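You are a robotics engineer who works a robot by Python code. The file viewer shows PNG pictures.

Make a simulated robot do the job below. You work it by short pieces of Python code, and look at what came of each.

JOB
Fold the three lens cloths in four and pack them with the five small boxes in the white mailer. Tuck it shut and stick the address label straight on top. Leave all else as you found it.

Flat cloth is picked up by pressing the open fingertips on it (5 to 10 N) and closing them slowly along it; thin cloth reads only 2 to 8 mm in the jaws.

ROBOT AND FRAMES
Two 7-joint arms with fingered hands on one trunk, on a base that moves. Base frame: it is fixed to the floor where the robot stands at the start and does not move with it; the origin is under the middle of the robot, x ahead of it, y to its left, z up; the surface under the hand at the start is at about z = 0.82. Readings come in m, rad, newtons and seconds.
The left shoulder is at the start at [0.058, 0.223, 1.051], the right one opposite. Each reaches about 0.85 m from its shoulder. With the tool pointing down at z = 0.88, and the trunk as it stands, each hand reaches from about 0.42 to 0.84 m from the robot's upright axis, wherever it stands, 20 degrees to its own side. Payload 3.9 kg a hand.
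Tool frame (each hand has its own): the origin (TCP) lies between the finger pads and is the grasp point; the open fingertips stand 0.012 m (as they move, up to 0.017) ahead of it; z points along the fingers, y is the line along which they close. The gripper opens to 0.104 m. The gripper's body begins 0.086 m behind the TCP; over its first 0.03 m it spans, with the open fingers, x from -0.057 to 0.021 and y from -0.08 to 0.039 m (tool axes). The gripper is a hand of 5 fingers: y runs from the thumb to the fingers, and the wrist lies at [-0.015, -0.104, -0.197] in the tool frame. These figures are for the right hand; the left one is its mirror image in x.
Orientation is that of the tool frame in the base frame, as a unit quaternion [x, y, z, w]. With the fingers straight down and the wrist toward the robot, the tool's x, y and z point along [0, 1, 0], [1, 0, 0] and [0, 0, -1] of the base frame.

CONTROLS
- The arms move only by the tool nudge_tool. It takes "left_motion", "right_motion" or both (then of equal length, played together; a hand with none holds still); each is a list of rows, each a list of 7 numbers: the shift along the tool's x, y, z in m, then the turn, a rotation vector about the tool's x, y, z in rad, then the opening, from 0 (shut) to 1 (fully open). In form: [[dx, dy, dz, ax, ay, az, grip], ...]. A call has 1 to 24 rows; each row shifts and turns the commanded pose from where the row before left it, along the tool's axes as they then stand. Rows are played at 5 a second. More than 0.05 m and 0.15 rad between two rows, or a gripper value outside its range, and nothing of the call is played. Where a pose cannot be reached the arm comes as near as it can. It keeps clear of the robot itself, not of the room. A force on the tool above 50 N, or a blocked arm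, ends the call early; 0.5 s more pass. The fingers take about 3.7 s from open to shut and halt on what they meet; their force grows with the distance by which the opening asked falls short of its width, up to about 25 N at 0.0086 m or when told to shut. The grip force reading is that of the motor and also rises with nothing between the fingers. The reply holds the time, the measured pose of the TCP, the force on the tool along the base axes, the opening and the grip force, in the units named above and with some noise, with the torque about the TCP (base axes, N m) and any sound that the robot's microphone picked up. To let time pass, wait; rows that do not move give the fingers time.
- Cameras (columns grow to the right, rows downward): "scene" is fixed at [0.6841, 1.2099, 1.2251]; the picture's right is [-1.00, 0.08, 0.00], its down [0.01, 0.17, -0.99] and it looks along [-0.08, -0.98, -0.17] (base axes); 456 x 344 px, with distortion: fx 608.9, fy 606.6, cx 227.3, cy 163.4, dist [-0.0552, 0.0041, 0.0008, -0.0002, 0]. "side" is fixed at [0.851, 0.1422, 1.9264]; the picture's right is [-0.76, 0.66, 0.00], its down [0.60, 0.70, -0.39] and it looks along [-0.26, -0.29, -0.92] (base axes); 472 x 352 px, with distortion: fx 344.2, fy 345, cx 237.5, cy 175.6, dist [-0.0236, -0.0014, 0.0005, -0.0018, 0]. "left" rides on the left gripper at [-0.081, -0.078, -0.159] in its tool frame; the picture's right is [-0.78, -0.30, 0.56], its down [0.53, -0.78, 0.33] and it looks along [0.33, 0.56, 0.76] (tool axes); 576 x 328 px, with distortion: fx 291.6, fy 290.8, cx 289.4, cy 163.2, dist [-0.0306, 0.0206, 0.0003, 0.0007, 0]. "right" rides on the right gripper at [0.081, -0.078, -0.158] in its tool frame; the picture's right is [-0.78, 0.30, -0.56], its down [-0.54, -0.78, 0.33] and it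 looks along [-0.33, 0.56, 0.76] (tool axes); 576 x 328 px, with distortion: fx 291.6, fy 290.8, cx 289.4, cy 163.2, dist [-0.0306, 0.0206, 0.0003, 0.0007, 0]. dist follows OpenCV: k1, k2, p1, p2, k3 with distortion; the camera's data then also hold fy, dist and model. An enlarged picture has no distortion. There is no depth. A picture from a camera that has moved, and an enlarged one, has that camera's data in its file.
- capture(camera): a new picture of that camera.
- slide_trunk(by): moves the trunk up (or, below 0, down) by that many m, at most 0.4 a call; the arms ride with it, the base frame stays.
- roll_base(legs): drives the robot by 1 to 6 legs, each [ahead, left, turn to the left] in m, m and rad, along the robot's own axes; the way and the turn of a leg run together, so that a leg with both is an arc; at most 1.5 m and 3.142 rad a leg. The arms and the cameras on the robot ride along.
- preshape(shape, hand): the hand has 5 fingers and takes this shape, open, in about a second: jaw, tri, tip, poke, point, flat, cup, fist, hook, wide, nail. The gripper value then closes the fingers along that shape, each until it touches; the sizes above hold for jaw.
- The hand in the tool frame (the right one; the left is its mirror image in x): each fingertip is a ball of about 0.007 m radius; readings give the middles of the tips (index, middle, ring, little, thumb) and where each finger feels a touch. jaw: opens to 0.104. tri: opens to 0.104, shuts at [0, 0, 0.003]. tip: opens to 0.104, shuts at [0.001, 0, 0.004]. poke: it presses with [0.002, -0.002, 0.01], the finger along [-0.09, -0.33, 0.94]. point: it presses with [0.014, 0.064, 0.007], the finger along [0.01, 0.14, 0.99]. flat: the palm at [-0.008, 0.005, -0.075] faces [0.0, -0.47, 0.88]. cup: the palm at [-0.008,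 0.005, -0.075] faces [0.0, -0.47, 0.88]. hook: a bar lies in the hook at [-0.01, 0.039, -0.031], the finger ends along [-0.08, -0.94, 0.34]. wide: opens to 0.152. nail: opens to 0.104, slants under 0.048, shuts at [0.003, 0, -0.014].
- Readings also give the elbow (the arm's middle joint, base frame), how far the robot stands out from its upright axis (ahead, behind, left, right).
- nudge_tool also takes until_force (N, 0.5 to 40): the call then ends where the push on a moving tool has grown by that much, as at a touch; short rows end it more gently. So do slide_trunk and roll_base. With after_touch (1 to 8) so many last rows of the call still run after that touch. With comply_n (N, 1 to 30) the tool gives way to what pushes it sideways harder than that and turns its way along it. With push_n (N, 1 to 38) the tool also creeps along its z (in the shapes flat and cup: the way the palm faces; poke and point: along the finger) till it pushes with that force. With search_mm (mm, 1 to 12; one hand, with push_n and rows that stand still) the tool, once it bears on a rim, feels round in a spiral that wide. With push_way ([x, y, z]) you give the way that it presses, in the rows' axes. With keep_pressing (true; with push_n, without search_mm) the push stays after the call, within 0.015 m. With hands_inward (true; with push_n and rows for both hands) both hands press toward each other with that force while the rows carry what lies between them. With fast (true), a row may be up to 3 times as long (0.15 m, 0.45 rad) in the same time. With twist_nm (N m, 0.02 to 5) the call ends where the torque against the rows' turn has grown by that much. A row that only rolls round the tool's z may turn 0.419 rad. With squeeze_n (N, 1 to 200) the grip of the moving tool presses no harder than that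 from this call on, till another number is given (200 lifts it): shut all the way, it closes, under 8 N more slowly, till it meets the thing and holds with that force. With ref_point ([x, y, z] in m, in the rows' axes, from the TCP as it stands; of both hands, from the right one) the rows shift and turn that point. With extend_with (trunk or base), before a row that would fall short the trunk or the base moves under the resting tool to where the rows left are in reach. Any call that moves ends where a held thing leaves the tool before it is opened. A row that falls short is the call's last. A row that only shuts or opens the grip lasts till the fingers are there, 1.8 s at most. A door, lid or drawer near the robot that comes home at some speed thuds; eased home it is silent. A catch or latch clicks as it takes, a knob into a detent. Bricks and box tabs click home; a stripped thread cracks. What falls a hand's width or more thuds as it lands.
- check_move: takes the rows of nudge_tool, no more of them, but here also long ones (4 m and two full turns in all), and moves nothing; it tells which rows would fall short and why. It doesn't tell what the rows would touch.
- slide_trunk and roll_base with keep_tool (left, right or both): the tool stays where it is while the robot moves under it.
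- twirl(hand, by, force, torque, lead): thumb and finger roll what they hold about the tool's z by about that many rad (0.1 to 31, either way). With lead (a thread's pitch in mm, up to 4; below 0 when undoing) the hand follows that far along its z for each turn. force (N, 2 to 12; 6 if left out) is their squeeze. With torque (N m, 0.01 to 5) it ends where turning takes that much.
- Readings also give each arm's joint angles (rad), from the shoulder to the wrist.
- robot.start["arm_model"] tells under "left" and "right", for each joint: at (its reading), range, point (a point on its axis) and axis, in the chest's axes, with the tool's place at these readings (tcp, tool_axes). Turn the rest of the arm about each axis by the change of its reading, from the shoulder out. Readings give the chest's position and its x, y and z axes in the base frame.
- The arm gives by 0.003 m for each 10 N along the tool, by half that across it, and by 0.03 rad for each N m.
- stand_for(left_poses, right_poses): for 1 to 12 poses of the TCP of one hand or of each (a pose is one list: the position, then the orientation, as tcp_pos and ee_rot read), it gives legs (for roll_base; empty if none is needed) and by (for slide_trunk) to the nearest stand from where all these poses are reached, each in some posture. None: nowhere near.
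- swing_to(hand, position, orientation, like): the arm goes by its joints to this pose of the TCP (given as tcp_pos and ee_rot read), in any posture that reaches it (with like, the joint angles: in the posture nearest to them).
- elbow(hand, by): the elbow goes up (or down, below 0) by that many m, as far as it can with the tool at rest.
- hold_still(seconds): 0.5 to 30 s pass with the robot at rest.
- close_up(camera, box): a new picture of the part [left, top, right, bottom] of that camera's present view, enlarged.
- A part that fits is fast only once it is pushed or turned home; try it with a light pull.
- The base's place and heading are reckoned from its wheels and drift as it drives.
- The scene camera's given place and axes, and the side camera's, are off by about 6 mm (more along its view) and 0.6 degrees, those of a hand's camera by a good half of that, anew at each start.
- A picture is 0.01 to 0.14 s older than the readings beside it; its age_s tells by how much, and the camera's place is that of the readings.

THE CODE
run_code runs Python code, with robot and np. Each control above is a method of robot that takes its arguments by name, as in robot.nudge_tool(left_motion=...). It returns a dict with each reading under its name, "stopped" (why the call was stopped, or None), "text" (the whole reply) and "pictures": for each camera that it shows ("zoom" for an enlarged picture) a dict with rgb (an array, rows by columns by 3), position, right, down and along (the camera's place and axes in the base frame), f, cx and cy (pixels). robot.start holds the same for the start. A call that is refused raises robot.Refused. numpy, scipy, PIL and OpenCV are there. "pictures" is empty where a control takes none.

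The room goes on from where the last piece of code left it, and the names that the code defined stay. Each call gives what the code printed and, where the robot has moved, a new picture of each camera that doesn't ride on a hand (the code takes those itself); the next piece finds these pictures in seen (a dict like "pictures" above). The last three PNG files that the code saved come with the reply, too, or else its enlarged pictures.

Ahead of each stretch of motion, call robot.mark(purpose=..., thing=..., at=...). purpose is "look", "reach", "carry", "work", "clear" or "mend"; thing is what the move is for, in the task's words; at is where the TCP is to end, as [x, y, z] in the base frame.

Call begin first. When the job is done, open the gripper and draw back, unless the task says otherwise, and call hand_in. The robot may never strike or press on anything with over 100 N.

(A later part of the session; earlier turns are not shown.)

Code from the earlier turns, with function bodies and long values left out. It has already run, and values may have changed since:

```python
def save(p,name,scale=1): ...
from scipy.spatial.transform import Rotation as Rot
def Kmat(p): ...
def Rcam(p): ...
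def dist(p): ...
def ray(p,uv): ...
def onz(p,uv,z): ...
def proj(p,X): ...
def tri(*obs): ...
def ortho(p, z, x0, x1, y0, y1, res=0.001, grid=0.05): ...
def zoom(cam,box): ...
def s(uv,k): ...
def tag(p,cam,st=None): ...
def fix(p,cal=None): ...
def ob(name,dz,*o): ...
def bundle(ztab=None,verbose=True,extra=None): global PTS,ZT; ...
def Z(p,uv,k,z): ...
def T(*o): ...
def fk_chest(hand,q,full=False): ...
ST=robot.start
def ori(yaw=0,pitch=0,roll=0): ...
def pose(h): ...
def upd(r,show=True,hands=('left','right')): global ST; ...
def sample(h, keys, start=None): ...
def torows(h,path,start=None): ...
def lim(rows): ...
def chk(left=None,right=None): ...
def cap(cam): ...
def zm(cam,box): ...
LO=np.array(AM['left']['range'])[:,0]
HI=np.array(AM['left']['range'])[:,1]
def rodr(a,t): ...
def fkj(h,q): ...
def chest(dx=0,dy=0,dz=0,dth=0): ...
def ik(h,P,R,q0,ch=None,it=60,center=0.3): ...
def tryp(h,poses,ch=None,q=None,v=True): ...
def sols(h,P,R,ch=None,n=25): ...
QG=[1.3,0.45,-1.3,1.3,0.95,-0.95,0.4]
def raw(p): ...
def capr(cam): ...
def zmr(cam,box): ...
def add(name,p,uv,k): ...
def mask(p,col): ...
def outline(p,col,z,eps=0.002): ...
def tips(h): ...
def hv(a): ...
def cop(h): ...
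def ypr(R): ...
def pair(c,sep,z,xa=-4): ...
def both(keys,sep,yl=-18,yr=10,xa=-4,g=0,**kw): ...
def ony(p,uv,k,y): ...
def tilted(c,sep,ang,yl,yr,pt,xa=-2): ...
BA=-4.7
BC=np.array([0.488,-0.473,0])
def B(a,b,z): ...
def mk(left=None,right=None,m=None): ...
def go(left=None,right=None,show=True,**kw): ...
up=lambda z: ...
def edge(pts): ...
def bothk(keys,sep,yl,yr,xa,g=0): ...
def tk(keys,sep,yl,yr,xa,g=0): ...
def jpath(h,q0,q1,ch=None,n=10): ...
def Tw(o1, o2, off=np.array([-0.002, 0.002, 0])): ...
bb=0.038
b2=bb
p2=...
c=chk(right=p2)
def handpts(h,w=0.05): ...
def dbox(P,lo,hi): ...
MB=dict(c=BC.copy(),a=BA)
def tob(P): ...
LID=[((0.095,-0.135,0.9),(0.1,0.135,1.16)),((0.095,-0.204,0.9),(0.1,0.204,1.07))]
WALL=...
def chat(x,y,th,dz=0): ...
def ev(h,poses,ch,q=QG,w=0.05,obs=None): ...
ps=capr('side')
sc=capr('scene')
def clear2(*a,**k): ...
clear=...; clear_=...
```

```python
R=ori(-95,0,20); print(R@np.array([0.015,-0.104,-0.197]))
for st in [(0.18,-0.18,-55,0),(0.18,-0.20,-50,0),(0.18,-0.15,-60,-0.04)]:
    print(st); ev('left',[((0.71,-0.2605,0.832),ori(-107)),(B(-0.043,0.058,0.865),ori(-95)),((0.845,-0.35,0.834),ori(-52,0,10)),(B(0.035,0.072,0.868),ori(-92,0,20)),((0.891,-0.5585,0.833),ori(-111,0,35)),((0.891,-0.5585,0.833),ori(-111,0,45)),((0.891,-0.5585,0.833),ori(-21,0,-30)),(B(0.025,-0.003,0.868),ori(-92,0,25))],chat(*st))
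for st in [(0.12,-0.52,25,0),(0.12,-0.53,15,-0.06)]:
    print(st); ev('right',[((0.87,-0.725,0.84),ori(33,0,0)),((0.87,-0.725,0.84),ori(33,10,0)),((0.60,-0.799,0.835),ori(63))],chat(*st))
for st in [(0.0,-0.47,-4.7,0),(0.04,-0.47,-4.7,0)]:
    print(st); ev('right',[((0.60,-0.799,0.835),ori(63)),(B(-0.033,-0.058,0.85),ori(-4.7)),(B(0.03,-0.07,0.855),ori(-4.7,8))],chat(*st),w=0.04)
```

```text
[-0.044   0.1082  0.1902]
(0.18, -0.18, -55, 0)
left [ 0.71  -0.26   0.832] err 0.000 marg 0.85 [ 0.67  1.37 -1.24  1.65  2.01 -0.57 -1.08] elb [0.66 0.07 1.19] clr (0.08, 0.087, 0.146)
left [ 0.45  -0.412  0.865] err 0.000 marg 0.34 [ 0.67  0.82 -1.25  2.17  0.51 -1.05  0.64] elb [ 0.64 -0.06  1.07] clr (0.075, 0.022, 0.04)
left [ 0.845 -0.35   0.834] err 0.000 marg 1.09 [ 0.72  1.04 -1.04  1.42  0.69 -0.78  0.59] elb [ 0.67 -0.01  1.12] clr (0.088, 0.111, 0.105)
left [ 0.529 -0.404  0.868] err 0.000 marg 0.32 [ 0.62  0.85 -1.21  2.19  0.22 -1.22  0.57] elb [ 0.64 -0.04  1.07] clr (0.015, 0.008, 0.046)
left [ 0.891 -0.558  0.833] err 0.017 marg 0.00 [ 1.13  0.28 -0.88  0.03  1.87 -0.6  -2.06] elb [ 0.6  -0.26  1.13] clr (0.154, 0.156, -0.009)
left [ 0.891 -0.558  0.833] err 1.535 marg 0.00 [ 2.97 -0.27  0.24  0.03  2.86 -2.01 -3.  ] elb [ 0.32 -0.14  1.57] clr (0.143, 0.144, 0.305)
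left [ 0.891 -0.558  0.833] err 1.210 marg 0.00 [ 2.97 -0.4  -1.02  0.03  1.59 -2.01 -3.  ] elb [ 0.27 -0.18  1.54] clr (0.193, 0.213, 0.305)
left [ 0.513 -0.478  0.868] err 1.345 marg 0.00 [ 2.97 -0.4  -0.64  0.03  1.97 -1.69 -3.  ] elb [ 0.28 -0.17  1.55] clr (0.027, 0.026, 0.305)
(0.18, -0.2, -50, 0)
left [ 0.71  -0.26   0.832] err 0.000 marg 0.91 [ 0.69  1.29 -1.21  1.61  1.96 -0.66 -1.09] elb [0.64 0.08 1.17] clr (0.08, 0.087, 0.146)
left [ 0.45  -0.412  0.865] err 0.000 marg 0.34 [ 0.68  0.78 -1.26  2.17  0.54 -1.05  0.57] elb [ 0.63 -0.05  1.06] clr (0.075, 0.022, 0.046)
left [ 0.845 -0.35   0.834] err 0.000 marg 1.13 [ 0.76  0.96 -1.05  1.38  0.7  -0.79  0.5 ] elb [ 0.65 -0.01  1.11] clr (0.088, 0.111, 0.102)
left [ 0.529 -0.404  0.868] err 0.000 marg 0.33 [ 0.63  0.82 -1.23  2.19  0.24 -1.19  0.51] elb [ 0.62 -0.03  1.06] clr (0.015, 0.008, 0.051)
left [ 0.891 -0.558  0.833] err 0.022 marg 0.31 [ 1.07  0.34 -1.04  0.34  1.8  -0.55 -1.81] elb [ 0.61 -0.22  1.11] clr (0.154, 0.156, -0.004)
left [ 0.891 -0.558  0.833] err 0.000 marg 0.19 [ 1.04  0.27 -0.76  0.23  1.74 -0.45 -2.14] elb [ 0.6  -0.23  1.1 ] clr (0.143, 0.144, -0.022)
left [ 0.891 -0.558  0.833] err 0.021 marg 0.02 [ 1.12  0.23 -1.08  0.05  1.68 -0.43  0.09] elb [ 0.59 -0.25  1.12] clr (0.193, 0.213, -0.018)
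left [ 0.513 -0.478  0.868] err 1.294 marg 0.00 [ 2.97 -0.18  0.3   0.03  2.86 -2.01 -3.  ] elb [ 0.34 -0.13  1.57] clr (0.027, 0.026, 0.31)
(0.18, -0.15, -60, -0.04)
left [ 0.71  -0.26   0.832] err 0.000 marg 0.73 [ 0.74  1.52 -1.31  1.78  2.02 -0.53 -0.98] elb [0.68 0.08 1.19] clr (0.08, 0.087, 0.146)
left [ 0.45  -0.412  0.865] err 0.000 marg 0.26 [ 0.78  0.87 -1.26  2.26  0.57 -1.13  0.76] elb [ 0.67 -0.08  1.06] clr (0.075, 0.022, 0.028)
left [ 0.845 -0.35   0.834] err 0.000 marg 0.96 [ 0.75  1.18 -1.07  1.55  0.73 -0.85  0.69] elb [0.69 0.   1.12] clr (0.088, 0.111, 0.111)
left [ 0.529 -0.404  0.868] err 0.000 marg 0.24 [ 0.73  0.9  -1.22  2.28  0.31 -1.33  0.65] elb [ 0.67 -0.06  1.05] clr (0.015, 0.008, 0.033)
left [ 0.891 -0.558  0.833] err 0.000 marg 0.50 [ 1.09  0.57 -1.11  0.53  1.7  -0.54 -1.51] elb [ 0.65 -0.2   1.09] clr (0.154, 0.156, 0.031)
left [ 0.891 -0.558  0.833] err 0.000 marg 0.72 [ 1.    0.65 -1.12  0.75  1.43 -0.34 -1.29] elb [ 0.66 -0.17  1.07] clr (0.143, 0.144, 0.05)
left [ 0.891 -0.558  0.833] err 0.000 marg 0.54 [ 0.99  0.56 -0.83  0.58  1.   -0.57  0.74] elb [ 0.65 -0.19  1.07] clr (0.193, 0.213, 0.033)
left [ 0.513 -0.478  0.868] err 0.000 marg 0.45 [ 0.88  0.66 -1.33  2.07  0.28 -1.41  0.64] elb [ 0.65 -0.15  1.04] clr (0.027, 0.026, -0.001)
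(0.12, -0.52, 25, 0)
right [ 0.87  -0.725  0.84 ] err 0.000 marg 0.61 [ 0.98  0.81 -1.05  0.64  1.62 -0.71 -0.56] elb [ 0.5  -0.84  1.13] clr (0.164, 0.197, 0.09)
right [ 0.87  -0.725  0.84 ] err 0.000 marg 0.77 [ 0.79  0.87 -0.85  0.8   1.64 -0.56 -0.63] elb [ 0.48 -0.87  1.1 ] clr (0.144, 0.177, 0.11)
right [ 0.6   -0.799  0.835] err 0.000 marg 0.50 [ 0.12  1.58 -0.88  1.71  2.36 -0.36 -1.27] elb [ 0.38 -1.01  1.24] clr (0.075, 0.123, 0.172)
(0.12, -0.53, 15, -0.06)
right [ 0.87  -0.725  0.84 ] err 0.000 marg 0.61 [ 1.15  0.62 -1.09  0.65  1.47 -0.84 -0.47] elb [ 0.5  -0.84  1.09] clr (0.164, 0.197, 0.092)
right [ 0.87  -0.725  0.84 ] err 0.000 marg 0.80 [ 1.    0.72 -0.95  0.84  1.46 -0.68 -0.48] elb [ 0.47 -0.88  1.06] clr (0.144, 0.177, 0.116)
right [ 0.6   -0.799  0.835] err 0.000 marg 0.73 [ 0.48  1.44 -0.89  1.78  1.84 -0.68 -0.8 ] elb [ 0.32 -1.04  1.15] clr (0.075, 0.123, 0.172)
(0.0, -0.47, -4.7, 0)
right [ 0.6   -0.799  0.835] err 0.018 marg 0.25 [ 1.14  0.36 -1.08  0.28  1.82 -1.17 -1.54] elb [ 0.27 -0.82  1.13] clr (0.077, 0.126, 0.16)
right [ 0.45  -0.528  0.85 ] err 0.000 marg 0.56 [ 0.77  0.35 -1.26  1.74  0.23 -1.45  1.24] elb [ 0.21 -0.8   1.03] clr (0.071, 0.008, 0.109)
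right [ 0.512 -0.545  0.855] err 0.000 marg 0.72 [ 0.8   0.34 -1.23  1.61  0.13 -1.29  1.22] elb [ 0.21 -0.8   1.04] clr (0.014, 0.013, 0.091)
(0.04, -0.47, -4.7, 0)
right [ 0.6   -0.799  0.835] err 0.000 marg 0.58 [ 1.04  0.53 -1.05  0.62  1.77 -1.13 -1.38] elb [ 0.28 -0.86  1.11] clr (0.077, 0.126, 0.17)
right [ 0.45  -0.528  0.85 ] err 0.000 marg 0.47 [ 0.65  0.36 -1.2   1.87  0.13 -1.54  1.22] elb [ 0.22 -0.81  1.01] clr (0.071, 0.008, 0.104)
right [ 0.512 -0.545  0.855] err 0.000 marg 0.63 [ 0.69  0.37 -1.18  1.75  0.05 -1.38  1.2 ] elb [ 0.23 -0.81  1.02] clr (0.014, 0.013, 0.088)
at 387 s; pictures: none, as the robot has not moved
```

```python
import inspect
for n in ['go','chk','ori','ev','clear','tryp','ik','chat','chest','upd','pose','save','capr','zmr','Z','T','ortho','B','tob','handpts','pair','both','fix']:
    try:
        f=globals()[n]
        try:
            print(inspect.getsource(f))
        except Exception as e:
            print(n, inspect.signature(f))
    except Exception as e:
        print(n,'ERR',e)
print(ST.keys())
ps=capr('side'); pc=capr('scene')
save(ps,'side',2); save(pc,'scene',2)
```

```text
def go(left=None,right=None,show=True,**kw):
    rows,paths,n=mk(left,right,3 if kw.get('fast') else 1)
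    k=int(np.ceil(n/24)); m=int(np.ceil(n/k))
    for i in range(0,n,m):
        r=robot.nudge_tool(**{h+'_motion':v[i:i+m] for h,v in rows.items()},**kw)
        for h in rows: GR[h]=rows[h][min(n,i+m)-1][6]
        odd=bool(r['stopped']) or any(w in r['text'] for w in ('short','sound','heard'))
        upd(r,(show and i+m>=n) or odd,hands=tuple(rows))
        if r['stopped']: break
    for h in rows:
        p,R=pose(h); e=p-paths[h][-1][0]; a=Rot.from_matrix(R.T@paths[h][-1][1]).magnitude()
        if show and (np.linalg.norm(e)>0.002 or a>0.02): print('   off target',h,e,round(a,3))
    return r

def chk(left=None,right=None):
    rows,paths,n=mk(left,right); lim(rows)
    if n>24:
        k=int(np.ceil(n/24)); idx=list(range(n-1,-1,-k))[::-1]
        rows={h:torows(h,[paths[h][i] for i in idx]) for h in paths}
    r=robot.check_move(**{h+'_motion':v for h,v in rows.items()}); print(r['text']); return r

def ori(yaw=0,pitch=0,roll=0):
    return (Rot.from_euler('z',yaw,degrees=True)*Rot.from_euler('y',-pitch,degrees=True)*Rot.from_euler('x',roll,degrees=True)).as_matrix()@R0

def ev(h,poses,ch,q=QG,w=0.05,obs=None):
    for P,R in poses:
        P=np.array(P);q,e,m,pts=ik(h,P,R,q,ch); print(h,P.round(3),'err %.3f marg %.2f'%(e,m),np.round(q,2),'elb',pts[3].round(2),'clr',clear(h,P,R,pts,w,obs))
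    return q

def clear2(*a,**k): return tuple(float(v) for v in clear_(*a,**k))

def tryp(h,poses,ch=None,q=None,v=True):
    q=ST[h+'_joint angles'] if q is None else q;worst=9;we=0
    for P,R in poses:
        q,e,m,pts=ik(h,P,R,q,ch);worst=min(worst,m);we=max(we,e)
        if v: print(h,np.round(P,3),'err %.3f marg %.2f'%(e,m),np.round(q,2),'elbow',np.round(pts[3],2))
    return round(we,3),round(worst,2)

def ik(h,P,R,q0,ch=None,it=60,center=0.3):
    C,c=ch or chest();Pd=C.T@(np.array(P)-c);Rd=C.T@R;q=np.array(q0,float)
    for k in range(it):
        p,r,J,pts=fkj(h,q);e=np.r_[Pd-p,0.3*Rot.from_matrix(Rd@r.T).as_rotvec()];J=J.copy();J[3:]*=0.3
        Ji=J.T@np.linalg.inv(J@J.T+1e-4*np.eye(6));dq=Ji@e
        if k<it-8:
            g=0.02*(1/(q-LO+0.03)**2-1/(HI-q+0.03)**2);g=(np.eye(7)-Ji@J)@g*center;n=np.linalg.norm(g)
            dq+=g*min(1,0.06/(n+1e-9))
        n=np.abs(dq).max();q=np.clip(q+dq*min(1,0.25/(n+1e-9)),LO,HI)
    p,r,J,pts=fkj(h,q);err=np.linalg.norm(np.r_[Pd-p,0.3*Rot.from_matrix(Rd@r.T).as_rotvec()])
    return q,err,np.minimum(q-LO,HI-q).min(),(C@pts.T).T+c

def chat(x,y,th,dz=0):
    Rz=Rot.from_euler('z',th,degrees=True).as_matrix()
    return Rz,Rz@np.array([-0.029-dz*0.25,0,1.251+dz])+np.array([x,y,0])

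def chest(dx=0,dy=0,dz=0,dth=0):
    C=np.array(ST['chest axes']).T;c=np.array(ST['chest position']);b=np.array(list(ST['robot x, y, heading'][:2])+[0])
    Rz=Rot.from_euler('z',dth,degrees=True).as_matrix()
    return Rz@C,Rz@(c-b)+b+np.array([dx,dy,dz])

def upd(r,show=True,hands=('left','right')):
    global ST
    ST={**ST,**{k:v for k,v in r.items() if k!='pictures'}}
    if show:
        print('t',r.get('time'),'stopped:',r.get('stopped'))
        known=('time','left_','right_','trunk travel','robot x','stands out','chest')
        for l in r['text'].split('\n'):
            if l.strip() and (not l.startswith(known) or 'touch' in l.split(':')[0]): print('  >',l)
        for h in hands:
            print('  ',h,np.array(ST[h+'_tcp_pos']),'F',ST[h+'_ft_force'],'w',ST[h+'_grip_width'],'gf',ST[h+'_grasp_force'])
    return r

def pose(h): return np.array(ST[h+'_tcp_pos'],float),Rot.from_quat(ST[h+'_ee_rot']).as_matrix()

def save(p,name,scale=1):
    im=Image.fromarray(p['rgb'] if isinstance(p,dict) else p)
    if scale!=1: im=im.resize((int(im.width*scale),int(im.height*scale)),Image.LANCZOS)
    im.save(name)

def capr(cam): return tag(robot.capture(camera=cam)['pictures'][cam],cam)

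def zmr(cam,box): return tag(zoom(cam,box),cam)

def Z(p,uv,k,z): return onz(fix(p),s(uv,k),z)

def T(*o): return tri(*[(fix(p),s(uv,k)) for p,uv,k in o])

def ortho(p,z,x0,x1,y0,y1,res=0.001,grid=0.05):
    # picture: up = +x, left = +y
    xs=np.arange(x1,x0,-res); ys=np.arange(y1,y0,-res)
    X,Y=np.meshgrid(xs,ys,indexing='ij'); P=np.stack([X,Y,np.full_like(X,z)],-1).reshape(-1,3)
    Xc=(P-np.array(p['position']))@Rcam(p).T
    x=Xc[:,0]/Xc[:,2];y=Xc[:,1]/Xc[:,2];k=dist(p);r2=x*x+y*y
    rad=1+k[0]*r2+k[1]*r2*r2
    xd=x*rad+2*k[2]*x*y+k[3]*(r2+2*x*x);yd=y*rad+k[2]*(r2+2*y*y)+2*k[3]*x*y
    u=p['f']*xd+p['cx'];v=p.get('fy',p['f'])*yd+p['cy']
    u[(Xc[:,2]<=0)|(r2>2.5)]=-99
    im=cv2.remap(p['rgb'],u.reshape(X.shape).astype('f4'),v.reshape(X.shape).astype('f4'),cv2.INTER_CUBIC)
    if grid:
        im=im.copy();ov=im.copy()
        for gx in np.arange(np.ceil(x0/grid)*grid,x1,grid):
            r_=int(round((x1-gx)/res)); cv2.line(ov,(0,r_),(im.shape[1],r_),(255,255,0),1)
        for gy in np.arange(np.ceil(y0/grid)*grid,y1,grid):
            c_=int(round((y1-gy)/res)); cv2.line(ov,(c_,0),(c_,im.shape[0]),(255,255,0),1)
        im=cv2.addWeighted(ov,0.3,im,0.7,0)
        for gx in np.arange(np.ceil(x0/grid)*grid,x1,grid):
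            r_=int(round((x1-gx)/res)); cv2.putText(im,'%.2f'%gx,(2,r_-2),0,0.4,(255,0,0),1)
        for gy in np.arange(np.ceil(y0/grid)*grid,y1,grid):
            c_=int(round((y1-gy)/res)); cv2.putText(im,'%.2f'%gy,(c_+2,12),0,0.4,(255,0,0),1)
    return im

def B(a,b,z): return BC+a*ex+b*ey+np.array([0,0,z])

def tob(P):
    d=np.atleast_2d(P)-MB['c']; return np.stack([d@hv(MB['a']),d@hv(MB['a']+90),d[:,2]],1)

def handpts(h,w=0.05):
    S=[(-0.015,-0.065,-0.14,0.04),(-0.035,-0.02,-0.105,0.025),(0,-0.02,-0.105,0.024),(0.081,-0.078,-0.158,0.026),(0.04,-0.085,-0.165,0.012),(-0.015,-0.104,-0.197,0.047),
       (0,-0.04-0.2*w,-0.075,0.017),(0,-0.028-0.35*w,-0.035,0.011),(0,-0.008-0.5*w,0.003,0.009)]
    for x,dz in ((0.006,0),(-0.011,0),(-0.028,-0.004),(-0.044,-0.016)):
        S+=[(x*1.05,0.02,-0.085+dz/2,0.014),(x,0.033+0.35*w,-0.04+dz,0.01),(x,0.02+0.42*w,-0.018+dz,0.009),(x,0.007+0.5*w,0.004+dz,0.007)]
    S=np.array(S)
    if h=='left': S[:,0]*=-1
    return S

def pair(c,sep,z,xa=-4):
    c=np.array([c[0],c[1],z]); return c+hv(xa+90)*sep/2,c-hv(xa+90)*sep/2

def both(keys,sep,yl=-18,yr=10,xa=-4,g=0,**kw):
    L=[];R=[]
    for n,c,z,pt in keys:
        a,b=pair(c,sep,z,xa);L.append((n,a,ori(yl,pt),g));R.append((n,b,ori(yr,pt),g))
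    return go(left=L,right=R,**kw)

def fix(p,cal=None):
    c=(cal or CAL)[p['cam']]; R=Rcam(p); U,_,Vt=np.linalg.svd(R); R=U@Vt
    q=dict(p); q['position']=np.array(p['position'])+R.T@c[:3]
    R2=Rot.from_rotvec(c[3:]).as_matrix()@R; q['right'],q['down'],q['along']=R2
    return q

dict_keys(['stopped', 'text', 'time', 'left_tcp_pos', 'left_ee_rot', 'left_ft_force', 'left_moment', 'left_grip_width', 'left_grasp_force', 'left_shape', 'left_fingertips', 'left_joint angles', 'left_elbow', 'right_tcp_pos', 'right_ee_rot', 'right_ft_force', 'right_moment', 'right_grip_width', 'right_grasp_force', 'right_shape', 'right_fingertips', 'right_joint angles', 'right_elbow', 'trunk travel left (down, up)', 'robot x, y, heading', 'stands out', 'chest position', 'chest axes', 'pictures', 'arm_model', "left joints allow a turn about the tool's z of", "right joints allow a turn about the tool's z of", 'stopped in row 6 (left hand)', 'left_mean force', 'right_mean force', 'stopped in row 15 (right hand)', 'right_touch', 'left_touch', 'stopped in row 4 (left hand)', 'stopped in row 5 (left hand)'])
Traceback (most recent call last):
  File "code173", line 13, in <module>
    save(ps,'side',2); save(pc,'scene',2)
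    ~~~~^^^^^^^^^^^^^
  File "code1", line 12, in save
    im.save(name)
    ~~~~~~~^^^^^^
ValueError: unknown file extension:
at 387 s; pictures: none, as the robot has not moved
```

```python
save(ps,'side.png',2); save(pc,'scene.png',2)
print(MB, LID if np.size(LID)<50 else np.shape(LID), np.shape(WALL), QG)
print(ST['left_joint angles'],ST['right_joint angles'],ST['chest position'],ST['chest axes'],ST['stands out'],LO,HI)
```

```text
{'c': array([ 0.488, -0.473,  0.   ]), 'a': -4.7} [((0.095, -0.135, 0.9), (0.1, 0.135, 1.16)), ((0.095, -0.204, 0.9), (0.1, 0.204, 1.07))] (4, 2, 3) [1.3, 0.45, -1.3, 1.3, 0.95, -0.95, 0.4]
[0.852, 1.164, -1.07, 1.77, 1.478, -0.564, -0.262] [0.712, 1.279, -0.838, 1.709, 0.819, -0.707, 0.688] [-0.1089, 0.0036, 1.2508] [[1.0, -0.005, -0.0042], [0.005, 1.0, 0.0003], [0.0042, -0.0003, 1.0]] [0.59, 0.32, 0.59, 0.6] [-1.1519 -0.4014 -2.5656  0.0349 -2.8623 -2.0071 -3.002 ] [2.9671 2.5656 2.5656 2.5133 2.8623 2.0071 3.002 ]
at 387 s; pictures: side.png, scene.png
```

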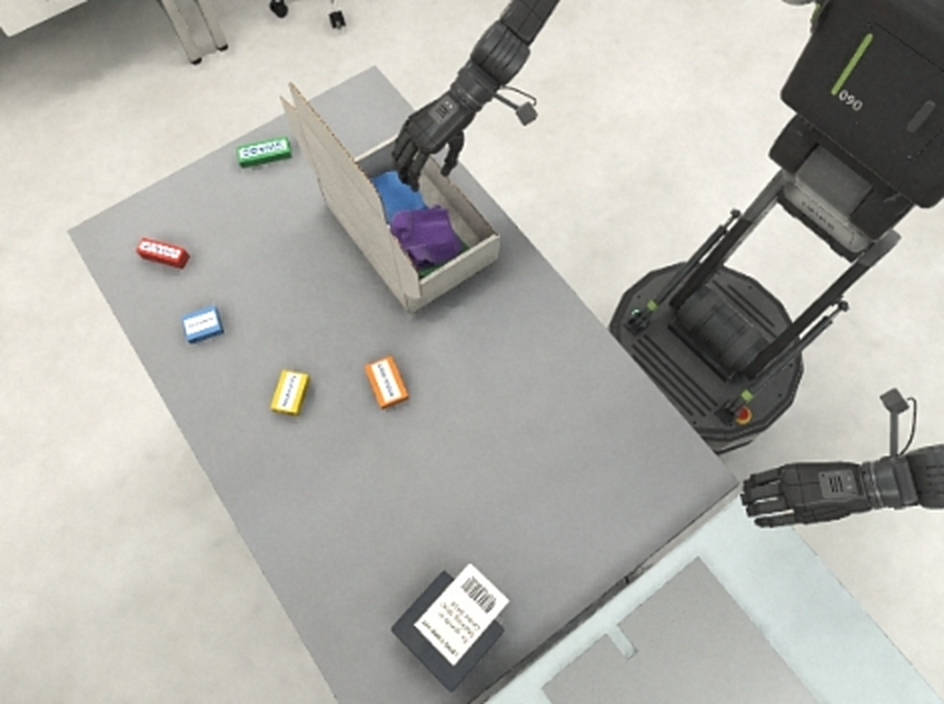

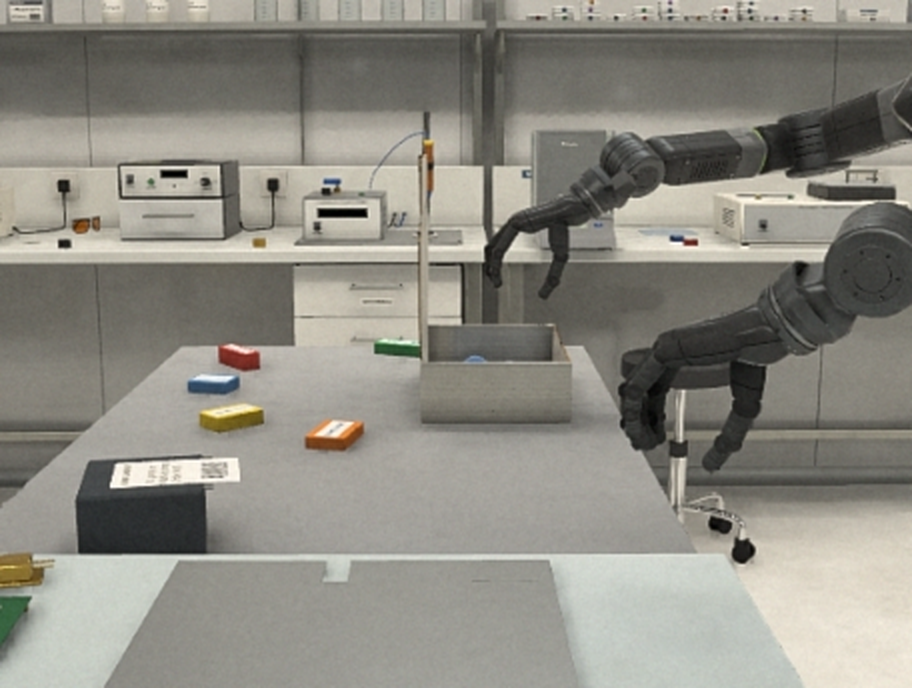

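```python
pz=zmr('side',[290,0,472,240]); print(pz['rgb'].shape); save(pz,'z.png',2)
```

```text
(351, 472, 3)
at 387 s; pictures: z.png
```

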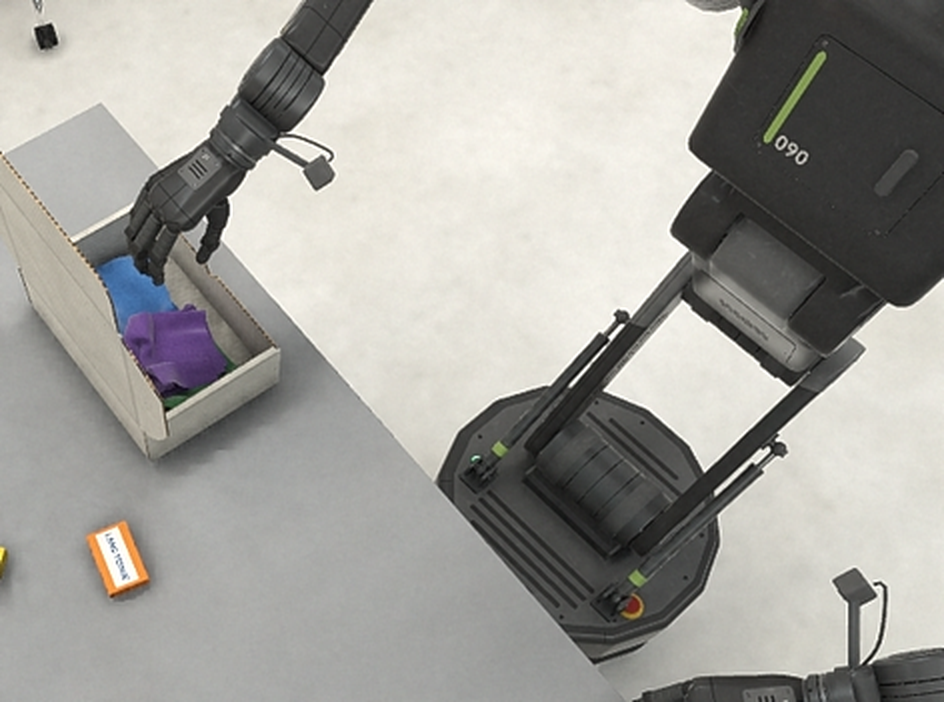

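```python
from scipy.optimize import least_squares
q_=fix(pz)
def sym(uR,uL):
    uR=s(uR,2);uL=s(uL,2)
    f=lambda v: np.r_[proj(q_,[v[0],0.005-v[1],v[2]])[0]-uR,proj(q_,[v[0],0.005+v[1],v[2]])[0]-uL]
    r=least_squares(f,[0,0.1,0.8]); return (r.x+[0.079,0,0]).round(3),np.abs(r.fun).max().round(1)
for n,a,b in [('chest low front',(688,150),(905,305)),('waist low front',(672,228),(826,355)),('knee outer',(688,255),(865,350)),('spring top',(620,315),(780,450)),('spring foot',(478,470),(612,602)),('grey low',(690,290),(795,375))]:
    print(n,sym(a,b))
```

```text
chest low front (array([0.088, 0.132, 1.119]), np.float64(1.6))
waist low front (array([0.058, 0.112, 0.979]), np.float64(0.7))
knee outer (array([-0.205,  0.141,  0.712]), np.float64(7.1))
spring top (array([-0.117,  0.16 ,  0.578]), np.float64(0.0))
spring foot (array([0.145, 0.158, 0.352]), np.float64(0.5))
grey low (array([-0.145,  0.097,  0.689]), np.float64(0.1))
at 387 s; pictures: none, as the robot has not moved
```

```python
def arc(x,y,th,a,l,t):
    t_=t if abs(t)>1e-9 else 1e-9
    V=np.array([[np.sin(t_)/t_,-(1-np.cos(t_))/t_],[(1-np.cos(t_))/t_,np.sin(t_)/t_]]); d=V@[a,l]
    c,s_=np.cos(th),np.sin(th); return x+c*d[0]-s_*d[1],y+s_*d[0]+c*d[1],th+t
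def legto(x,y,thdeg,frm=None):
    x0,y0,t0=frm or ST['robot x, y, heading']; t=np.radians(thdeg)-t0; t_=t if abs(t)>1e-9 else 1e-9
    c,s_=np.cos(t0),np.sin(t0); d=np.array([c*(x-x0)+s_*(y-y0),-s_*(x-x0)+c*(y-y0)])
    V=np.array([[np.sin(t_)/t_,-(1-np.cos(t_))/t_],[(1-np.cos(t_))/t_,np.sin(t_)/t_]]); a=np.linalg.solve(V,d)
    return [float(a[0]),float(a[1]),float(t)]
print(ST['robot x, y, heading'],legto(0.18,-0.15,-60))
qL=ST['left_joint angles']
for dz in (0,-0.04):
    print('dz',dz); ch=chat(0.18,-0.15,-60,dz)
    q=ev('left',[((0.665,-0.15,0.956),ori(-78,15)),((0.71,-0.26,0.90),ori(-107)),((0.71,-0.26,0.835),ori(-107))],ch,qL,w=0.1)
    q=ev('left',[((0.69,-0.19,0.93),ori(-102)),((0.58,-0.17,0.95),ori(-98)),((0.48,-0.25,0.95),ori(-95)),(B(-0.043,0.058,0.95),ori(-95)),(B(-0.043,0.058,0.865),ori(-95))],ch,q,w=0.09)
    q=ev('left',[((0.845,-0.35,0.90),ori(-52,0,10)),((0.845,-0.35,0.836),ori(-52,0,10)),(B(0.035,0.072,0.95),ori(-92,0,20)),(B(0.035,0.072,0.868),ori(-92,0,20))],ch,q,w=0.06)
    q=ev('left',[((0.891,-0.5585,0.88),ori(-111,0,40)),((0.891,-0.5585,0.836),ori(-111,0,40))],ch,q,w=0.06)
```

```text
[-0.0788, 0.0054, -0.0] [0.31607288745988343, -0.00542484747615901, -1.0471975511965976]
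dz 0
left [ 0.665 -0.15   0.956] err 0.000 marg 0.25 [ 0.86  2.08 -1.73  2.26  1.08  0.15  0.19] elb [0.58 0.2  1.34] clr (0.088, 0.156, 0.245)
left [ 0.71 -0.26  0.9 ] err 0.000 marg 0.38 [-0.77  2.06 -0.15  1.8   0.25  0.34  1.13] elb [ 0.69 -0.01  1.35] clr (0.073, 0.083, 0.148)
left [ 0.71  -0.26   0.835] err 0.000 marg 0.03 [-1.13  2.11  0.01  1.68  0.73  0.37  0.66] elb [ 0.7  -0.05  1.31] clr (0.077, 0.078, 0.146)
left [ 0.69 -0.19  0.93] err 0.000 marg 0.48 [-0.32  2.09 -0.66  2.01  0.47  0.32  0.88] elb [0.66 0.04 1.39] clr (0.061, 0.117, 0.188)
left [ 0.58 -0.17  0.95] err 0.000 marg 0.07 [ 0.21  2.05 -1.08  2.44  0.55 -0.06  0.71] elb [0.63 0.12 1.38] clr (0.029, 0.113, 0.181)
left [ 0.48 -0.25  0.95] err 0.085 marg 0.00 [ 0.31  1.54 -0.91  2.51  0.55 -0.83  0.8 ] elb [0.67 0.1  1.23] clr (0.061, 0.043, 0.103)
left [ 0.45  -0.412  0.95 ] err 0.000 marg 0.22 [ 0.71  0.81 -1.    2.29  0.69 -1.31  0.63] elb [ 0.66 -0.08  1.08] clr (0.078, 0.042, 0.048)
left [ 0.45  -0.412  0.865] err 0.000 marg 0.37 [ 0.57  0.8  -1.1   2.15  0.5  -1.09  0.62] elb [ 0.64 -0.06  1.05] clr (0.075, 0.008, 0.04)
left [ 0.845 -0.35   0.9  ] err 0.000 marg 0.96 [ 0.67  1.14 -0.85  1.56  0.75 -0.95  0.58] elb [0.68 0.01 1.14] clr (0.088, 0.155, 0.114)
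left [ 0.845 -0.35   0.836] err 0.000 marg 1.08 [ 0.59  1.06 -0.87  1.43  0.65 -0.83  0.6 ] elb [ 0.67 -0.    1.11] clr (0.088, 0.112, 0.107)
left [ 0.529 -0.404  0.95 ] err 0.000 marg 0.20 [ 0.74  0.88 -1.08  2.31  0.43 -1.43  0.57] elb [ 0.67 -0.06  1.09] clr (0.014, 0.043, 0.051)
left [ 0.529 -0.404  0.868] err 0.000 marg 0.35 [ 0.59  0.85 -1.16  2.16  0.22 -1.24  0.6 ] elb [ 0.65 -0.05  1.07] clr (0.015, 0.005, 0.042)
left [ 0.891 -0.558  0.88 ] err 0.000 marg 0.54 [ 1.08  0.58 -1.15  0.58  1.66 -0.45 -1.48] elb [ 0.65 -0.19  1.13] clr (0.148, 0.156, 0.044)
left [ 0.891 -0.558  0.836] err 0.000 marg 0.10 [ 1.08  0.36 -0.76  0.14  1.75 -0.5  -2.04] elb [ 0.61 -0.24  1.12] clr (0.148, 0.15, -0.008)
dz -0.04
left [ 0.665 -0.15   0.956] err 0.000 marg 0.18 [ 0.6   2.21 -1.51  2.33  1.08  0.26  0.28] elb [0.57 0.17 1.36] clr (0.088, 0.156, 0.245)
left [ 0.71 -0.26  0.9 ] err 0.000 marg 0.44 [-0.56  2.13 -0.32  1.88  0.27  0.37  1.15] elb [ 0.68 -0.01  1.34] clr (0.073, 0.083, 0.148)
left [ 0.71  -0.26   0.835] err 0.000 marg 0.30 [-0.85  1.97 -0.06  1.79  0.08  0.3   1.22] elb [0.7  0.   1.28] clr (0.077, 0.078, 0.146)
left [ 0.69 -0.19  0.93] err 0.000 marg 0.44 [-0.02  2.11 -0.81  2.08  0.03  0.35  1.32] elb [0.64 0.07 1.37] clr (0.061, 0.117, 0.188)
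left [ 0.58 -0.17  0.95] err 0.000 marg 0.01 [ 0.24  2.22 -1.06  2.51  0.08  0.05  1.26] elb [0.6  0.11 1.39] clr (0.029, 0.113, 0.181)
left [ 0.48 -0.25  0.95] err 0.150 marg 0.00 [-0.13  1.91 -0.41  2.51  0.51 -0.63  1.1 ] elb [0.67 0.07 1.31] clr (0.061, 0.043, 0.094)
left [ 0.45  -0.412  0.95 ] err 0.000 marg 0.09 [-1.05  2.47  0.71  2.37  0.65 -0.7   1.54] elb [ 0.67 -0.17  1.33] clr (0.078, 0.042, 0.061)
left [ 0.45  -0.412  0.865] err 0.058 marg 0.00 [-1.15  2.57  0.55  2.26  0.21 -0.71  1.91] elb [ 0.66 -0.2   1.31] clr (0.075, 0.008, 0.037)
left [ 0.845 -0.35   0.9  ] err 0.000 marg 0.20 [-0.95  2.21  0.2   1.65  0.88 -0.42  1.33] elb [ 0.7  -0.08  1.31] clr (0.088, 0.155, 0.119)
left [ 0.845 -0.35   0.836] err 0.000 marg 0.01 [-1.15  2.42  0.05  1.56  0.29 -0.3   2.16] elb [ 0.69 -0.15  1.3 ] clr (0.088, 0.112, 0.102)
left [ 0.529 -0.404  0.95 ] err 0.000 marg 0.11 [-1.04  2.46  0.65  2.39  0.56 -1.    1.42] elb [ 0.67 -0.16  1.33] clr (0.014, 0.043, 0.064)
left [ 0.529 -0.404  0.868] err 0.051 marg 0.00 [-1.15  2.57  0.51  2.28  0.27 -1.01  1.71] elb [ 0.66 -0.2   1.31] clr (0.015, 0.005, 0.042)
left [ 0.891 -0.558  0.88 ] err 0.194 marg 0.00 [-1.15  2.57  0.29  0.99  1.37  0.24  0.1 ] elb [ 0.66 -0.2   1.31] clr (0.148, 0.156, 0.124)
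left [ 0.891 -0.558  0.836] err 0.253 marg 0.00 [-1.15  2.57  0.23  0.99  1.67  0.32 -0.14] elb [ 0.66 -0.2   1.31] clr (0.148, 0.15, 0.128)
at 387 s; pictures: none, as the robot has not moved
```

```python
import time,itertools
def seq(h,poses,ch,q,w=0.06,it=40):
    wm=9;we=0;wc=9
    for P,R in poses:
        P=np.array(P,float);q,e,m,pts=ik(h,P,R,q,ch,it=it);wm=min(wm,m);we=max(we,e);wc=min(wc,clear(h,P,R,pts,w)[2])
        if we>0.01: break
    return round(we,3),round(float(wm),2),wc
PS=[((0.71,-0.26,0.90),ori(-107)),((0.71,-0.26,0.835),ori(-107)),((0.60,-0.18,0.94),ori(-100)),((0.48,-0.25,0.95),ori(-95)),(B(-0.043,0.058,0.95),ori(-95)),(B(-0.043,0.058,0.865),ori(-95)),
    ((0.48,-0.25,0.95),ori(-90)),((0.6,-0.18,0.95),ori(-75)),((0.845,-0.35,0.836),ori(-52,0,10)),((0.6,-0.18,0.95),ori(-75,0,15)),(B(0.035,0.072,0.95),ori(-92,0,20)),(B(0.035,0.072,0.868),ori(-92,0,20))]
res=[];t0=time.time()
for x,y,th in itertools.product((0.06,0.12,0.17),(-0.05,-0.12,-0.19,-0.26),(-5,-20,-35,-50)):
    r=seq('left',PS,chat(x,y,th,-0.02),[0.85,1.16,-1.07,1.77,0.9,-0.7,0.4])
    if r[0]<0.003: res.append((x,y,th)+r)
for r in res: print(r)
print(time.time()-t0)
```

```text
(0.06, -0.12, -50, np.float64(0.001), 0.09, 0.029)
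(0.06, -0.19, -50, np.float64(0.0), 0.17, 0.05)
(0.06, -0.26, -35, np.float64(0.0), 0.26, 0.013)
(0.12, -0.05, -50, np.float64(0.0), 0.25, 0.064)
(0.12, -0.12, -50, np.float64(0.0), 0.1, 0.062)
(0.12, -0.19, -35, np.float64(0.0), 0.16, 0.063)
(0.12, -0.26, -20, np.float64(0.0), 0.22, 0.019)
(0.12, -0.26, -35, np.float64(0.0), 0.08, 0.063)
(0.17, -0.05, -50, np.float64(0.0), 0.12, 0.054)
(0.17, -0.12, -35, np.float64(0.0), 0.17, 0.061)
(0.17, -0.19, -20, np.float64(0.0), 0.22, 0.059)
(0.17, -0.19, -35, np.float64(0.0), 0.02, 0.061)
(0.17, -0.26, -20, np.float64(0.0), 0.11, 0.066)
2.9280948638916016
at 387 s; pictures: none, as the robot has not moved
```

```python
q0=[0.85,1.16,-1.07,1.77,0.9,-0.7,0.4]
for st in [(0.12,-0.08,-50,-0.04),(0.14,-0.17,-32,-0.04)]:
    print(st); ev('left',PS,chat(*st),q0,w=0.06)
print('blue')
res=[]
for x,y,th,dz in itertools.product((0.15,0.18,0.21),(-0.1,-0.15,-0.2),(-50,-60,-75),(-0.04,-0.1)):
  for yaw,pit,rol in ((-111,0,40),(-111,0,25),(-111,20,30),(-21,35,0),(-21,30,-25)):
    ch=chat(x,y,th,dz); P=np.array((0.891,-0.5585,0.836));R=ori(yaw,pit,rol)
    q,e,m,pts=ik('left',P,R,[0.67,1.14,-0.85,1.2,0.75,-0.7,0.3],ch)
    c=clear('left',P,R,pts,0.06)
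    if e<0.002 and c[2]>0.025: print((x,y,th,dz),(yaw,pit,rol),round(m,2),c,q.round(2))
```

```text
-0.89  0.91  1.49 -0.85 -1.2 ]
(0.18, -0.2, -60, -0.1) (-111, 20, 30) 0.95 (0.169, 0.171, 0.081) [ 0.77  0.86 -0.67  0.99  1.9  -0.62 -1.55]
(0.18, -0.2, -60, -0.1) (-21, 30, -25) 1.11 (0.12, 0.125, 0.041) [ 0.47  0.71 -0.4   1.36 -0.07 -0.59  1.33]
(0.18, -0.2, -75, -0.04) (-111, 0, 40) 1.2 (0.148, 0.15, 0.082) [ 0.75  1.25 -1.17  1.23  1.37 -0.21 -0.83]
(0.18, -0.2, -75, -0.04) (-111, 0, 25) 0.98 (0.17, 0.177, 0.055) [ 0.65  1.13 -0.78  1.01  1.72 -0.64 -1.25]
(0.18, -0.2, -75, -0.04) (-111, 20, 30) 0.81 (0.169, 0.171, 0.082) [ 1.06  1.25 -1.76  1.01  0.57  0.44  0.44]
(0.18, -0.2, -75, -0.04) (-21, 30, -25) 1.16 (0.12, 0.125, 0.039) [ 0.06  0.81 -0.06  1.36 -0.29 -0.49  1.61]
(0.18, -0.2, -75, -0.1) (-111, 0, 40) 1.11 (0.148, 0.15, 0.068) [ 0.68  1.38 -1.01  1.41  1.29 -0.33 -0.73]
(0.18, -0.2, -75, -0.1) (-111, 0, 25) 1.16 (0.17, 0.177, 0.049) [ 0.68  1.28 -0.8   1.2   1.7  -0.68 -1.1 ]
(0.18, -0.2, -75, -0.1) (-111, 20, 30) 0.81 (0.169, 0.171, 0.07) [ 0.1   1.16 -0.12  1.23  2.05 -0.52 -1.55]
(0.18, -0.2, -75, -0.1) (-21, 35, 0) 0.84 (0.076, 0.083, 0.038) [ 0.31  1.02 -0.49  1.56 -0.24 -1.16  1.57]
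(0.18, -0.2, -75, -0.1) (-21, 30, -25) 0.95 (0.12, 0.125, 0.066) [-0.04  1.05 -0.11  1.56 -0.16 -0.64  1.75]
(0.21, -0.1, -50, -0.1) (-111, 0, 40) 0.42 (0.148, 0.15, 0.043) [ 1.22  0.26 -1.08  0.46  1.39 -0.55 -1.35]
(0.21, -0.1, -50, -0.1) (-21, 30, -25) 0.64 (0.12, 0.125, 0.029) [ 0.87  0.24 -0.62  0.82 -0.27 -0.49  1.35]
(0.21, -0.1, -60, -0.04) (-111, 0, 40) 0.49 (0.148, 0.15, 0.05) [ 1.08  0.46 -1.07  0.53  1.46 -0.44 -1.36]
(0.21, -0.1, -60, -0.1) (-111, 0, 40) 0.85 (0.148, 0.15, 0.089) [ 1.1   0.64 -1.1   0.88  1.18 -0.55 -0.96]
(0.21, -0.1, -60, -0.1) (-111, 0, 25) 0.45 (0.17, 0.177, 0.049) [ 1.2   0.47 -0.89  0.48  1.4  -0.84 -1.3 ]
(0.21, -0.1, -60, -0.1) (-111, 20, 30) 0.7 (0.169, 0.171, 0.101) [ 0.98  0.62 -0.79  0.73  1.8  -0.58 -1.53]
(0.21, -0.1, -60, -0.1) (-21, 30, -25) 0.88 (0.12, 0.125, 0.046) [ 0.7   0.48 -0.5   1.1  -0.22 -0.61  1.36]
(0.21, -0.1, -75, -0.04) (-111, 0, 40) 0.97 (0.148, 0.15, 0.102) [ 0.88  0.97 -1.1   1.01  1.18 -0.36 -0.78]
(0.21, -0.1, -75, -0.04) (-111, 0, 25) 0.7 (0.17, 0.177, 0.072) [ 0.91  0.84 -0.83  0.73  1.51 -0.7  -1.21]
(0.21, -0.1, -75, -0.04) (-111, 20, 30) 0.79 (0.169, 0.171, 0.1) [ 0.6   0.84 -0.45  0.83  1.91 -0.51 -1.66]
(0.21, -0.1, -75, -0.04) (-21, 30, -25) 1.04 (0.12, 0.125, 0.046) [ 0.39  0.64 -0.22  1.15 -0.37 -0.54  1.55]
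(0.21, -0.1, -75, -0.1) (-111, 0, 40) 1.19 (0.148, 0.15, 0.108) [ 0.87  1.09 -1.    1.22  1.08 -0.5  -0.66]
(0.21, -0.1, -75, -0.1) (-111, 0, 25) 0.95 (0.17, 0.177, 0.087) [ 0.92  0.99 -0.85  0.98  1.44 -0.78 -1.  ]
(0.21, -0.1, -75, -0.1) (-111, 20, 30) 0.95 (0.169, 0.171, 0.119) [ 0.62  1.06 -0.65  1.09  1.92 -0.42 -1.38]
(0.21, -0.1, -75, -0.1) (-21, 35, 0) 0.84 (0.076, 0.083, 0.032) [ 0.6   0.73 -0.57  1.28 -0.36 -1.16  1.44]
(0.21, -0.1, -75, -0.1) (-21, 30, -25) 1.13 (0.12, 0.125, 0.07) [ 0.36  0.82 -0.3   1.38 -0.18 -0.71  1.55]
(0.21, -0.15, -50, -0.04) (-111, 0, 40) 0.45 (0.148, 0.15, 0.034) [ 1.12  0.33 -1.13  0.48  1.56 -0.46 -1.5 ]
(0.21, -0.15, -50, -0.1) (-111, 0, 40) 0.83 (0.148, 0.15, 0.078) [ 1.14  0.51 -1.17  0.87  1.25 -0.56 -1.05]
(0.21, -0.15, -50, -0.1) (-111, 0, 25) 0.39 (0.17, 0.177, 0.03) [ 1.23  0.32 -0.92  0.42  1.43 -0.85 -1.38]
(0.21, -0.15, -50, -0.1) (-111, 20, 30) 0.65 (0.169, 0.171, 0.084) [ 1.03  0.47 -0.82  0.68  1.81 -0.63 -1.61]
(0.21, -0.15, -50, -0.1) (-21, 30, -25) 0.78 (0.12, 0.125, 0.037) [ 0.74  0.38 -0.59  1.09 -0.18 -0.57  1.29]
(0.21, -0.15, -60, -0.04) (-111, 0, 40) 0.85 (0.148, 0.15, 0.082) [ 1.02  0.7  -1.2   0.88  1.31 -0.4  -1.03]
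(0.21, -0.15, -60, -0.04) (-111, 0, 25) 0.49 (0.17, 0.177, 0.042) [ 1.07  0.53 -0.89  0.53  1.49 -0.76 -1.39]
(0.21, -0.15, -60, -0.04) (-111, 20, 30) 0.63 (0.169, 0.171, 0.076) [ 0.85  0.6  -0.64  0.66  1.9  -0.6  -1.78]
(0.21, -0.15, -60, -0.04) (-21, 30, -25) 0.85 (0.12, 0.125, 0.027) [ 0.56  0.45 -0.38  1.05 -0.35 -0.46  1.4 ]
(0.21, -0.15, -60, -0.1) (-111, 0, 40) 1.09 (0.148, 0.15, 0.104) [ 1.03  0.82 -1.11  1.13  1.13 -0.55 -0.83]
(0.21, -0.15, -60, -0.1) (-111, 0, 25) 0.83 (0.17, 0.177, 0.073) [ 1.08  0.7  -0.93  0.86  1.4  -0.83 -1.11]
(0.21, -0.15, -60, -0.1) (-111, 20, 30) 0.95 (0.169, 0.171, 0.111) [ 0.87  0.8  -0.81  0.98  1.83 -0.53 -1.43]
(0.21, -0.15, -60, -0.1) (-21, 30, -25) 1.0 (0.12, 0.125, 0.052) [ 0.56  0.6  -0.47  1.3  -0.17 -0.65  1.37]
(0.21, -0.15, -75, -0.04) (-111, 0, 40) 1.17 (0.148, 0.15, 0.101) [ 0.78  1.13 -1.11  1.21  1.06 -0.31 -0.59]
(0.21, -0.15, -75, -0.04) (-111, 0, 25) 0.96 (0.17, 0.177, 0.08) [ 0.77  1.03 -0.86  0.99  1.56 -0.64 -1.1 ]
(0.21, -0.15, -75, -0.04) (-111, 20, 30) 0.75 (0.169, 0.171, 0.107) [ 1.13  1.16 -1.81  1.03  0.66  0.34  0.38]
(0.21, -0.15, -75, -0.04) (-21, 30, -25) 1.14 (0.12, 0.125, 0.053) [ 0.2   0.73 -0.17  1.32 -0.34 -0.57  1.61]
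(0.21, -0.15, -75, -0.1) (-111, 0, 40) 1.12 (0.148, 0.15, 0.092) [ 0.76  1.25 -1.    1.39  1.05 -0.44 -0.55]
(0.21, -0.15, -75, -0.1) (-111, 0, 25) 1.15 (0.17, 0.177, 0.077) [ 0.8   1.16 -0.85  1.19  1.51 -0.71 -0.94]
(0.21, -0.15, -75, -0.1) (-111, 20, 30) 0.85 (0.169, 0.171, 0.099) [ 0.37  1.18 -0.5   1.25  2.01 -0.38 -1.41]
(0.21, -0.15, -75, -0.1) (-21, 35, 0) 0.79 (0.076, 0.083, 0.044) [ 0.44  0.86 -0.54  1.48 -0.31 -1.22  1.49]
(0.21, -0.15, -75, -0.1) (-21, 30, -25) 0.98 (0.12, 0.125, 0.077) [ 0.16  0.94 -0.24  1.54 -0.18 -0.73  1.66]
(0.21, -0.2, -50, -0.04) (-111, 0, 40) 0.81 (0.148, 0.15, 0.067) [ 1.08  0.57 -1.28  0.85  1.45 -0.41 -1.19]
(0.21, -0.2, -50, -0.04) (-111, 20, 30) 0.55 (0.169, 0.171, 0.053) [ 0.92  0.46 -0.69  0.58  1.91 -0.67 -1.87]
(0.21, -0.2, -50, -0.1) (-111, 0, 40) 1.07 (0.148, 0.15, 0.092) [ 1.08  0.69 -1.17  1.11  1.2  -0.56 -0.94]
(0.21, -0.2, -50, -0.1) (-111, 0, 25) 0.79 (0.17, 0.177, 0.058) [ 1.12  0.55 -0.98  0.82  1.42 -0.86 -1.19]
(0.21, -0.2, -50, -0.1) (-111, 20, 30) 0.9 (0.169, 0.171, 0.095) [ 0.93  0.65 -0.85  0.94  1.82 -0.6  -1.5 ]
(0.21, -0.2, -50, -0.1) (-21, 30, -25) 0.91 (0.12, 0.125, 0.04) [ 0.62  0.51 -0.56  1.29 -0.12 -0.61  1.28]
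(0.21, -0.2, -60, -0.04) (-111, 0, 40) 1.07 (0.148, 0.15, 0.09) [ 0.97  0.87 -1.23  1.11  1.23 -0.37 -0.87]
(0.21, -0.2, -60, -0.04) (-111, 0, 25) 0.83 (0.17, 0.177, 0.06) [ 0.95  0.74 -0.93  0.86  1.5  -0.73 -1.23]
(0.21, -0.2, -60, -0.04) (-111, 20, 30) 0.87 (0.169, 0.171, 0.082) [ 0.69  0.75 -0.62  0.91  1.92 -0.56 -1.69]
(0.21, -0.2, -60, -0.04) (-21, 30, -25) 0.96 (0.12, 0.125, 0.032) [ 0.42  0.56 -0.34  1.24 -0.28 -0.49  1.4 ]
(0.21, -0.2, -60, -0.1) (-111, 0, 40) 1.2 (0.148, 0.15, 0.091) [ 0.95  0.97 -1.1   1.31  1.11 -0.53 -0.76]
(0.21, -0.2, -60, -0.1) (-111, 0, 25) 1.06 (0.17, 0.177, 0.068) [ 0.98  0.87 -0.93  1.09  1.43 -0.82 -1.03]
(0.21, -0.2, -60, -0.1) (-111, 20, 30) 0.98 (0.169, 0.171, 0.098) [ 0.74  0.94 -0.78  1.16  1.88 -0.49 -1.41]
(0.21, -0.2, -60, -0.1) (-21, 30, -25) 1.04 (0.12, 0.125, 0.056) [ 0.42  0.72 -0.42  1.47 -0.13 -0.67  1.4 ]
(0.21, -0.2, -75, -0.04) (-111, 0, 40) 1.15 (0.148, 0.15, 0.092) [ 0.66  1.27 -1.09  1.36  0.94 -0.25 -0.4 ]
(0.21, -0.2, -75, -0.04) (-111, 0, 25) 1.14 (0.17, 0.177, 0.076) [ 0.64  1.19 -0.87  1.18  1.64 -0.55 -1.07]
(0.21, -0.2, -75, -0.04) (-111, 20, 30) 0.96 (0.169, 0.171, 0.096) [ 0.95  1.3  -1.6   1.18  0.62  0.33  0.33]
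(0.21, -0.2, -75, -0.04) (-21, 35, 0) 0.88 (0.076, 0.083, 0.035) [ 0.29  0.85 -0.49  1.44 -0.41 -1.13  1.62]
(0.21, -0.2, -75, -0.04) (-21, 30, -25) 1.05 (0.12, 0.125, 0.058) [ 0.01  0.82 -0.1   1.46 -0.34 -0.58  1.7 ]
(0.21, -0.2, -75, -0.1) (-111, 0, 40) 0.98 (0.148, 0.15, 0.072) [ 0.63  1.41 -0.98  1.53  1.01 -0.35 -0.43]
(0.21, -0.2, -75, -0.1) (-111, 0, 25) 1.17 (0.17, 0.177, 0.06) [ 0.66  1.33 -0.85  1.35  1.62 -0.61 -0.93]
(0.21, -0.2, -75, -0.1) (-111, 20, 30) 0.87 (0.169, 0.171, 0.076) [ 1.14  1.45 -1.7   1.37  0.38  0.24  0.57]
(0.21, -0.2, -75, -0.1) (-21, 35, 0) 0.75 (0.076, 0.083, 0.043) [ 0.29  1.01 -0.51  1.64 -0.26 -1.25  1.58]
(0.21, -0.2, -75, -0.1) (-21, 30, -25) 0.85 (0.12, 0.125, 0.077) [-0.07  1.07 -0.15  1.66 -0.2  -0.73  1.83]
at 387 s; pictures: none, as the robot has not moved
```

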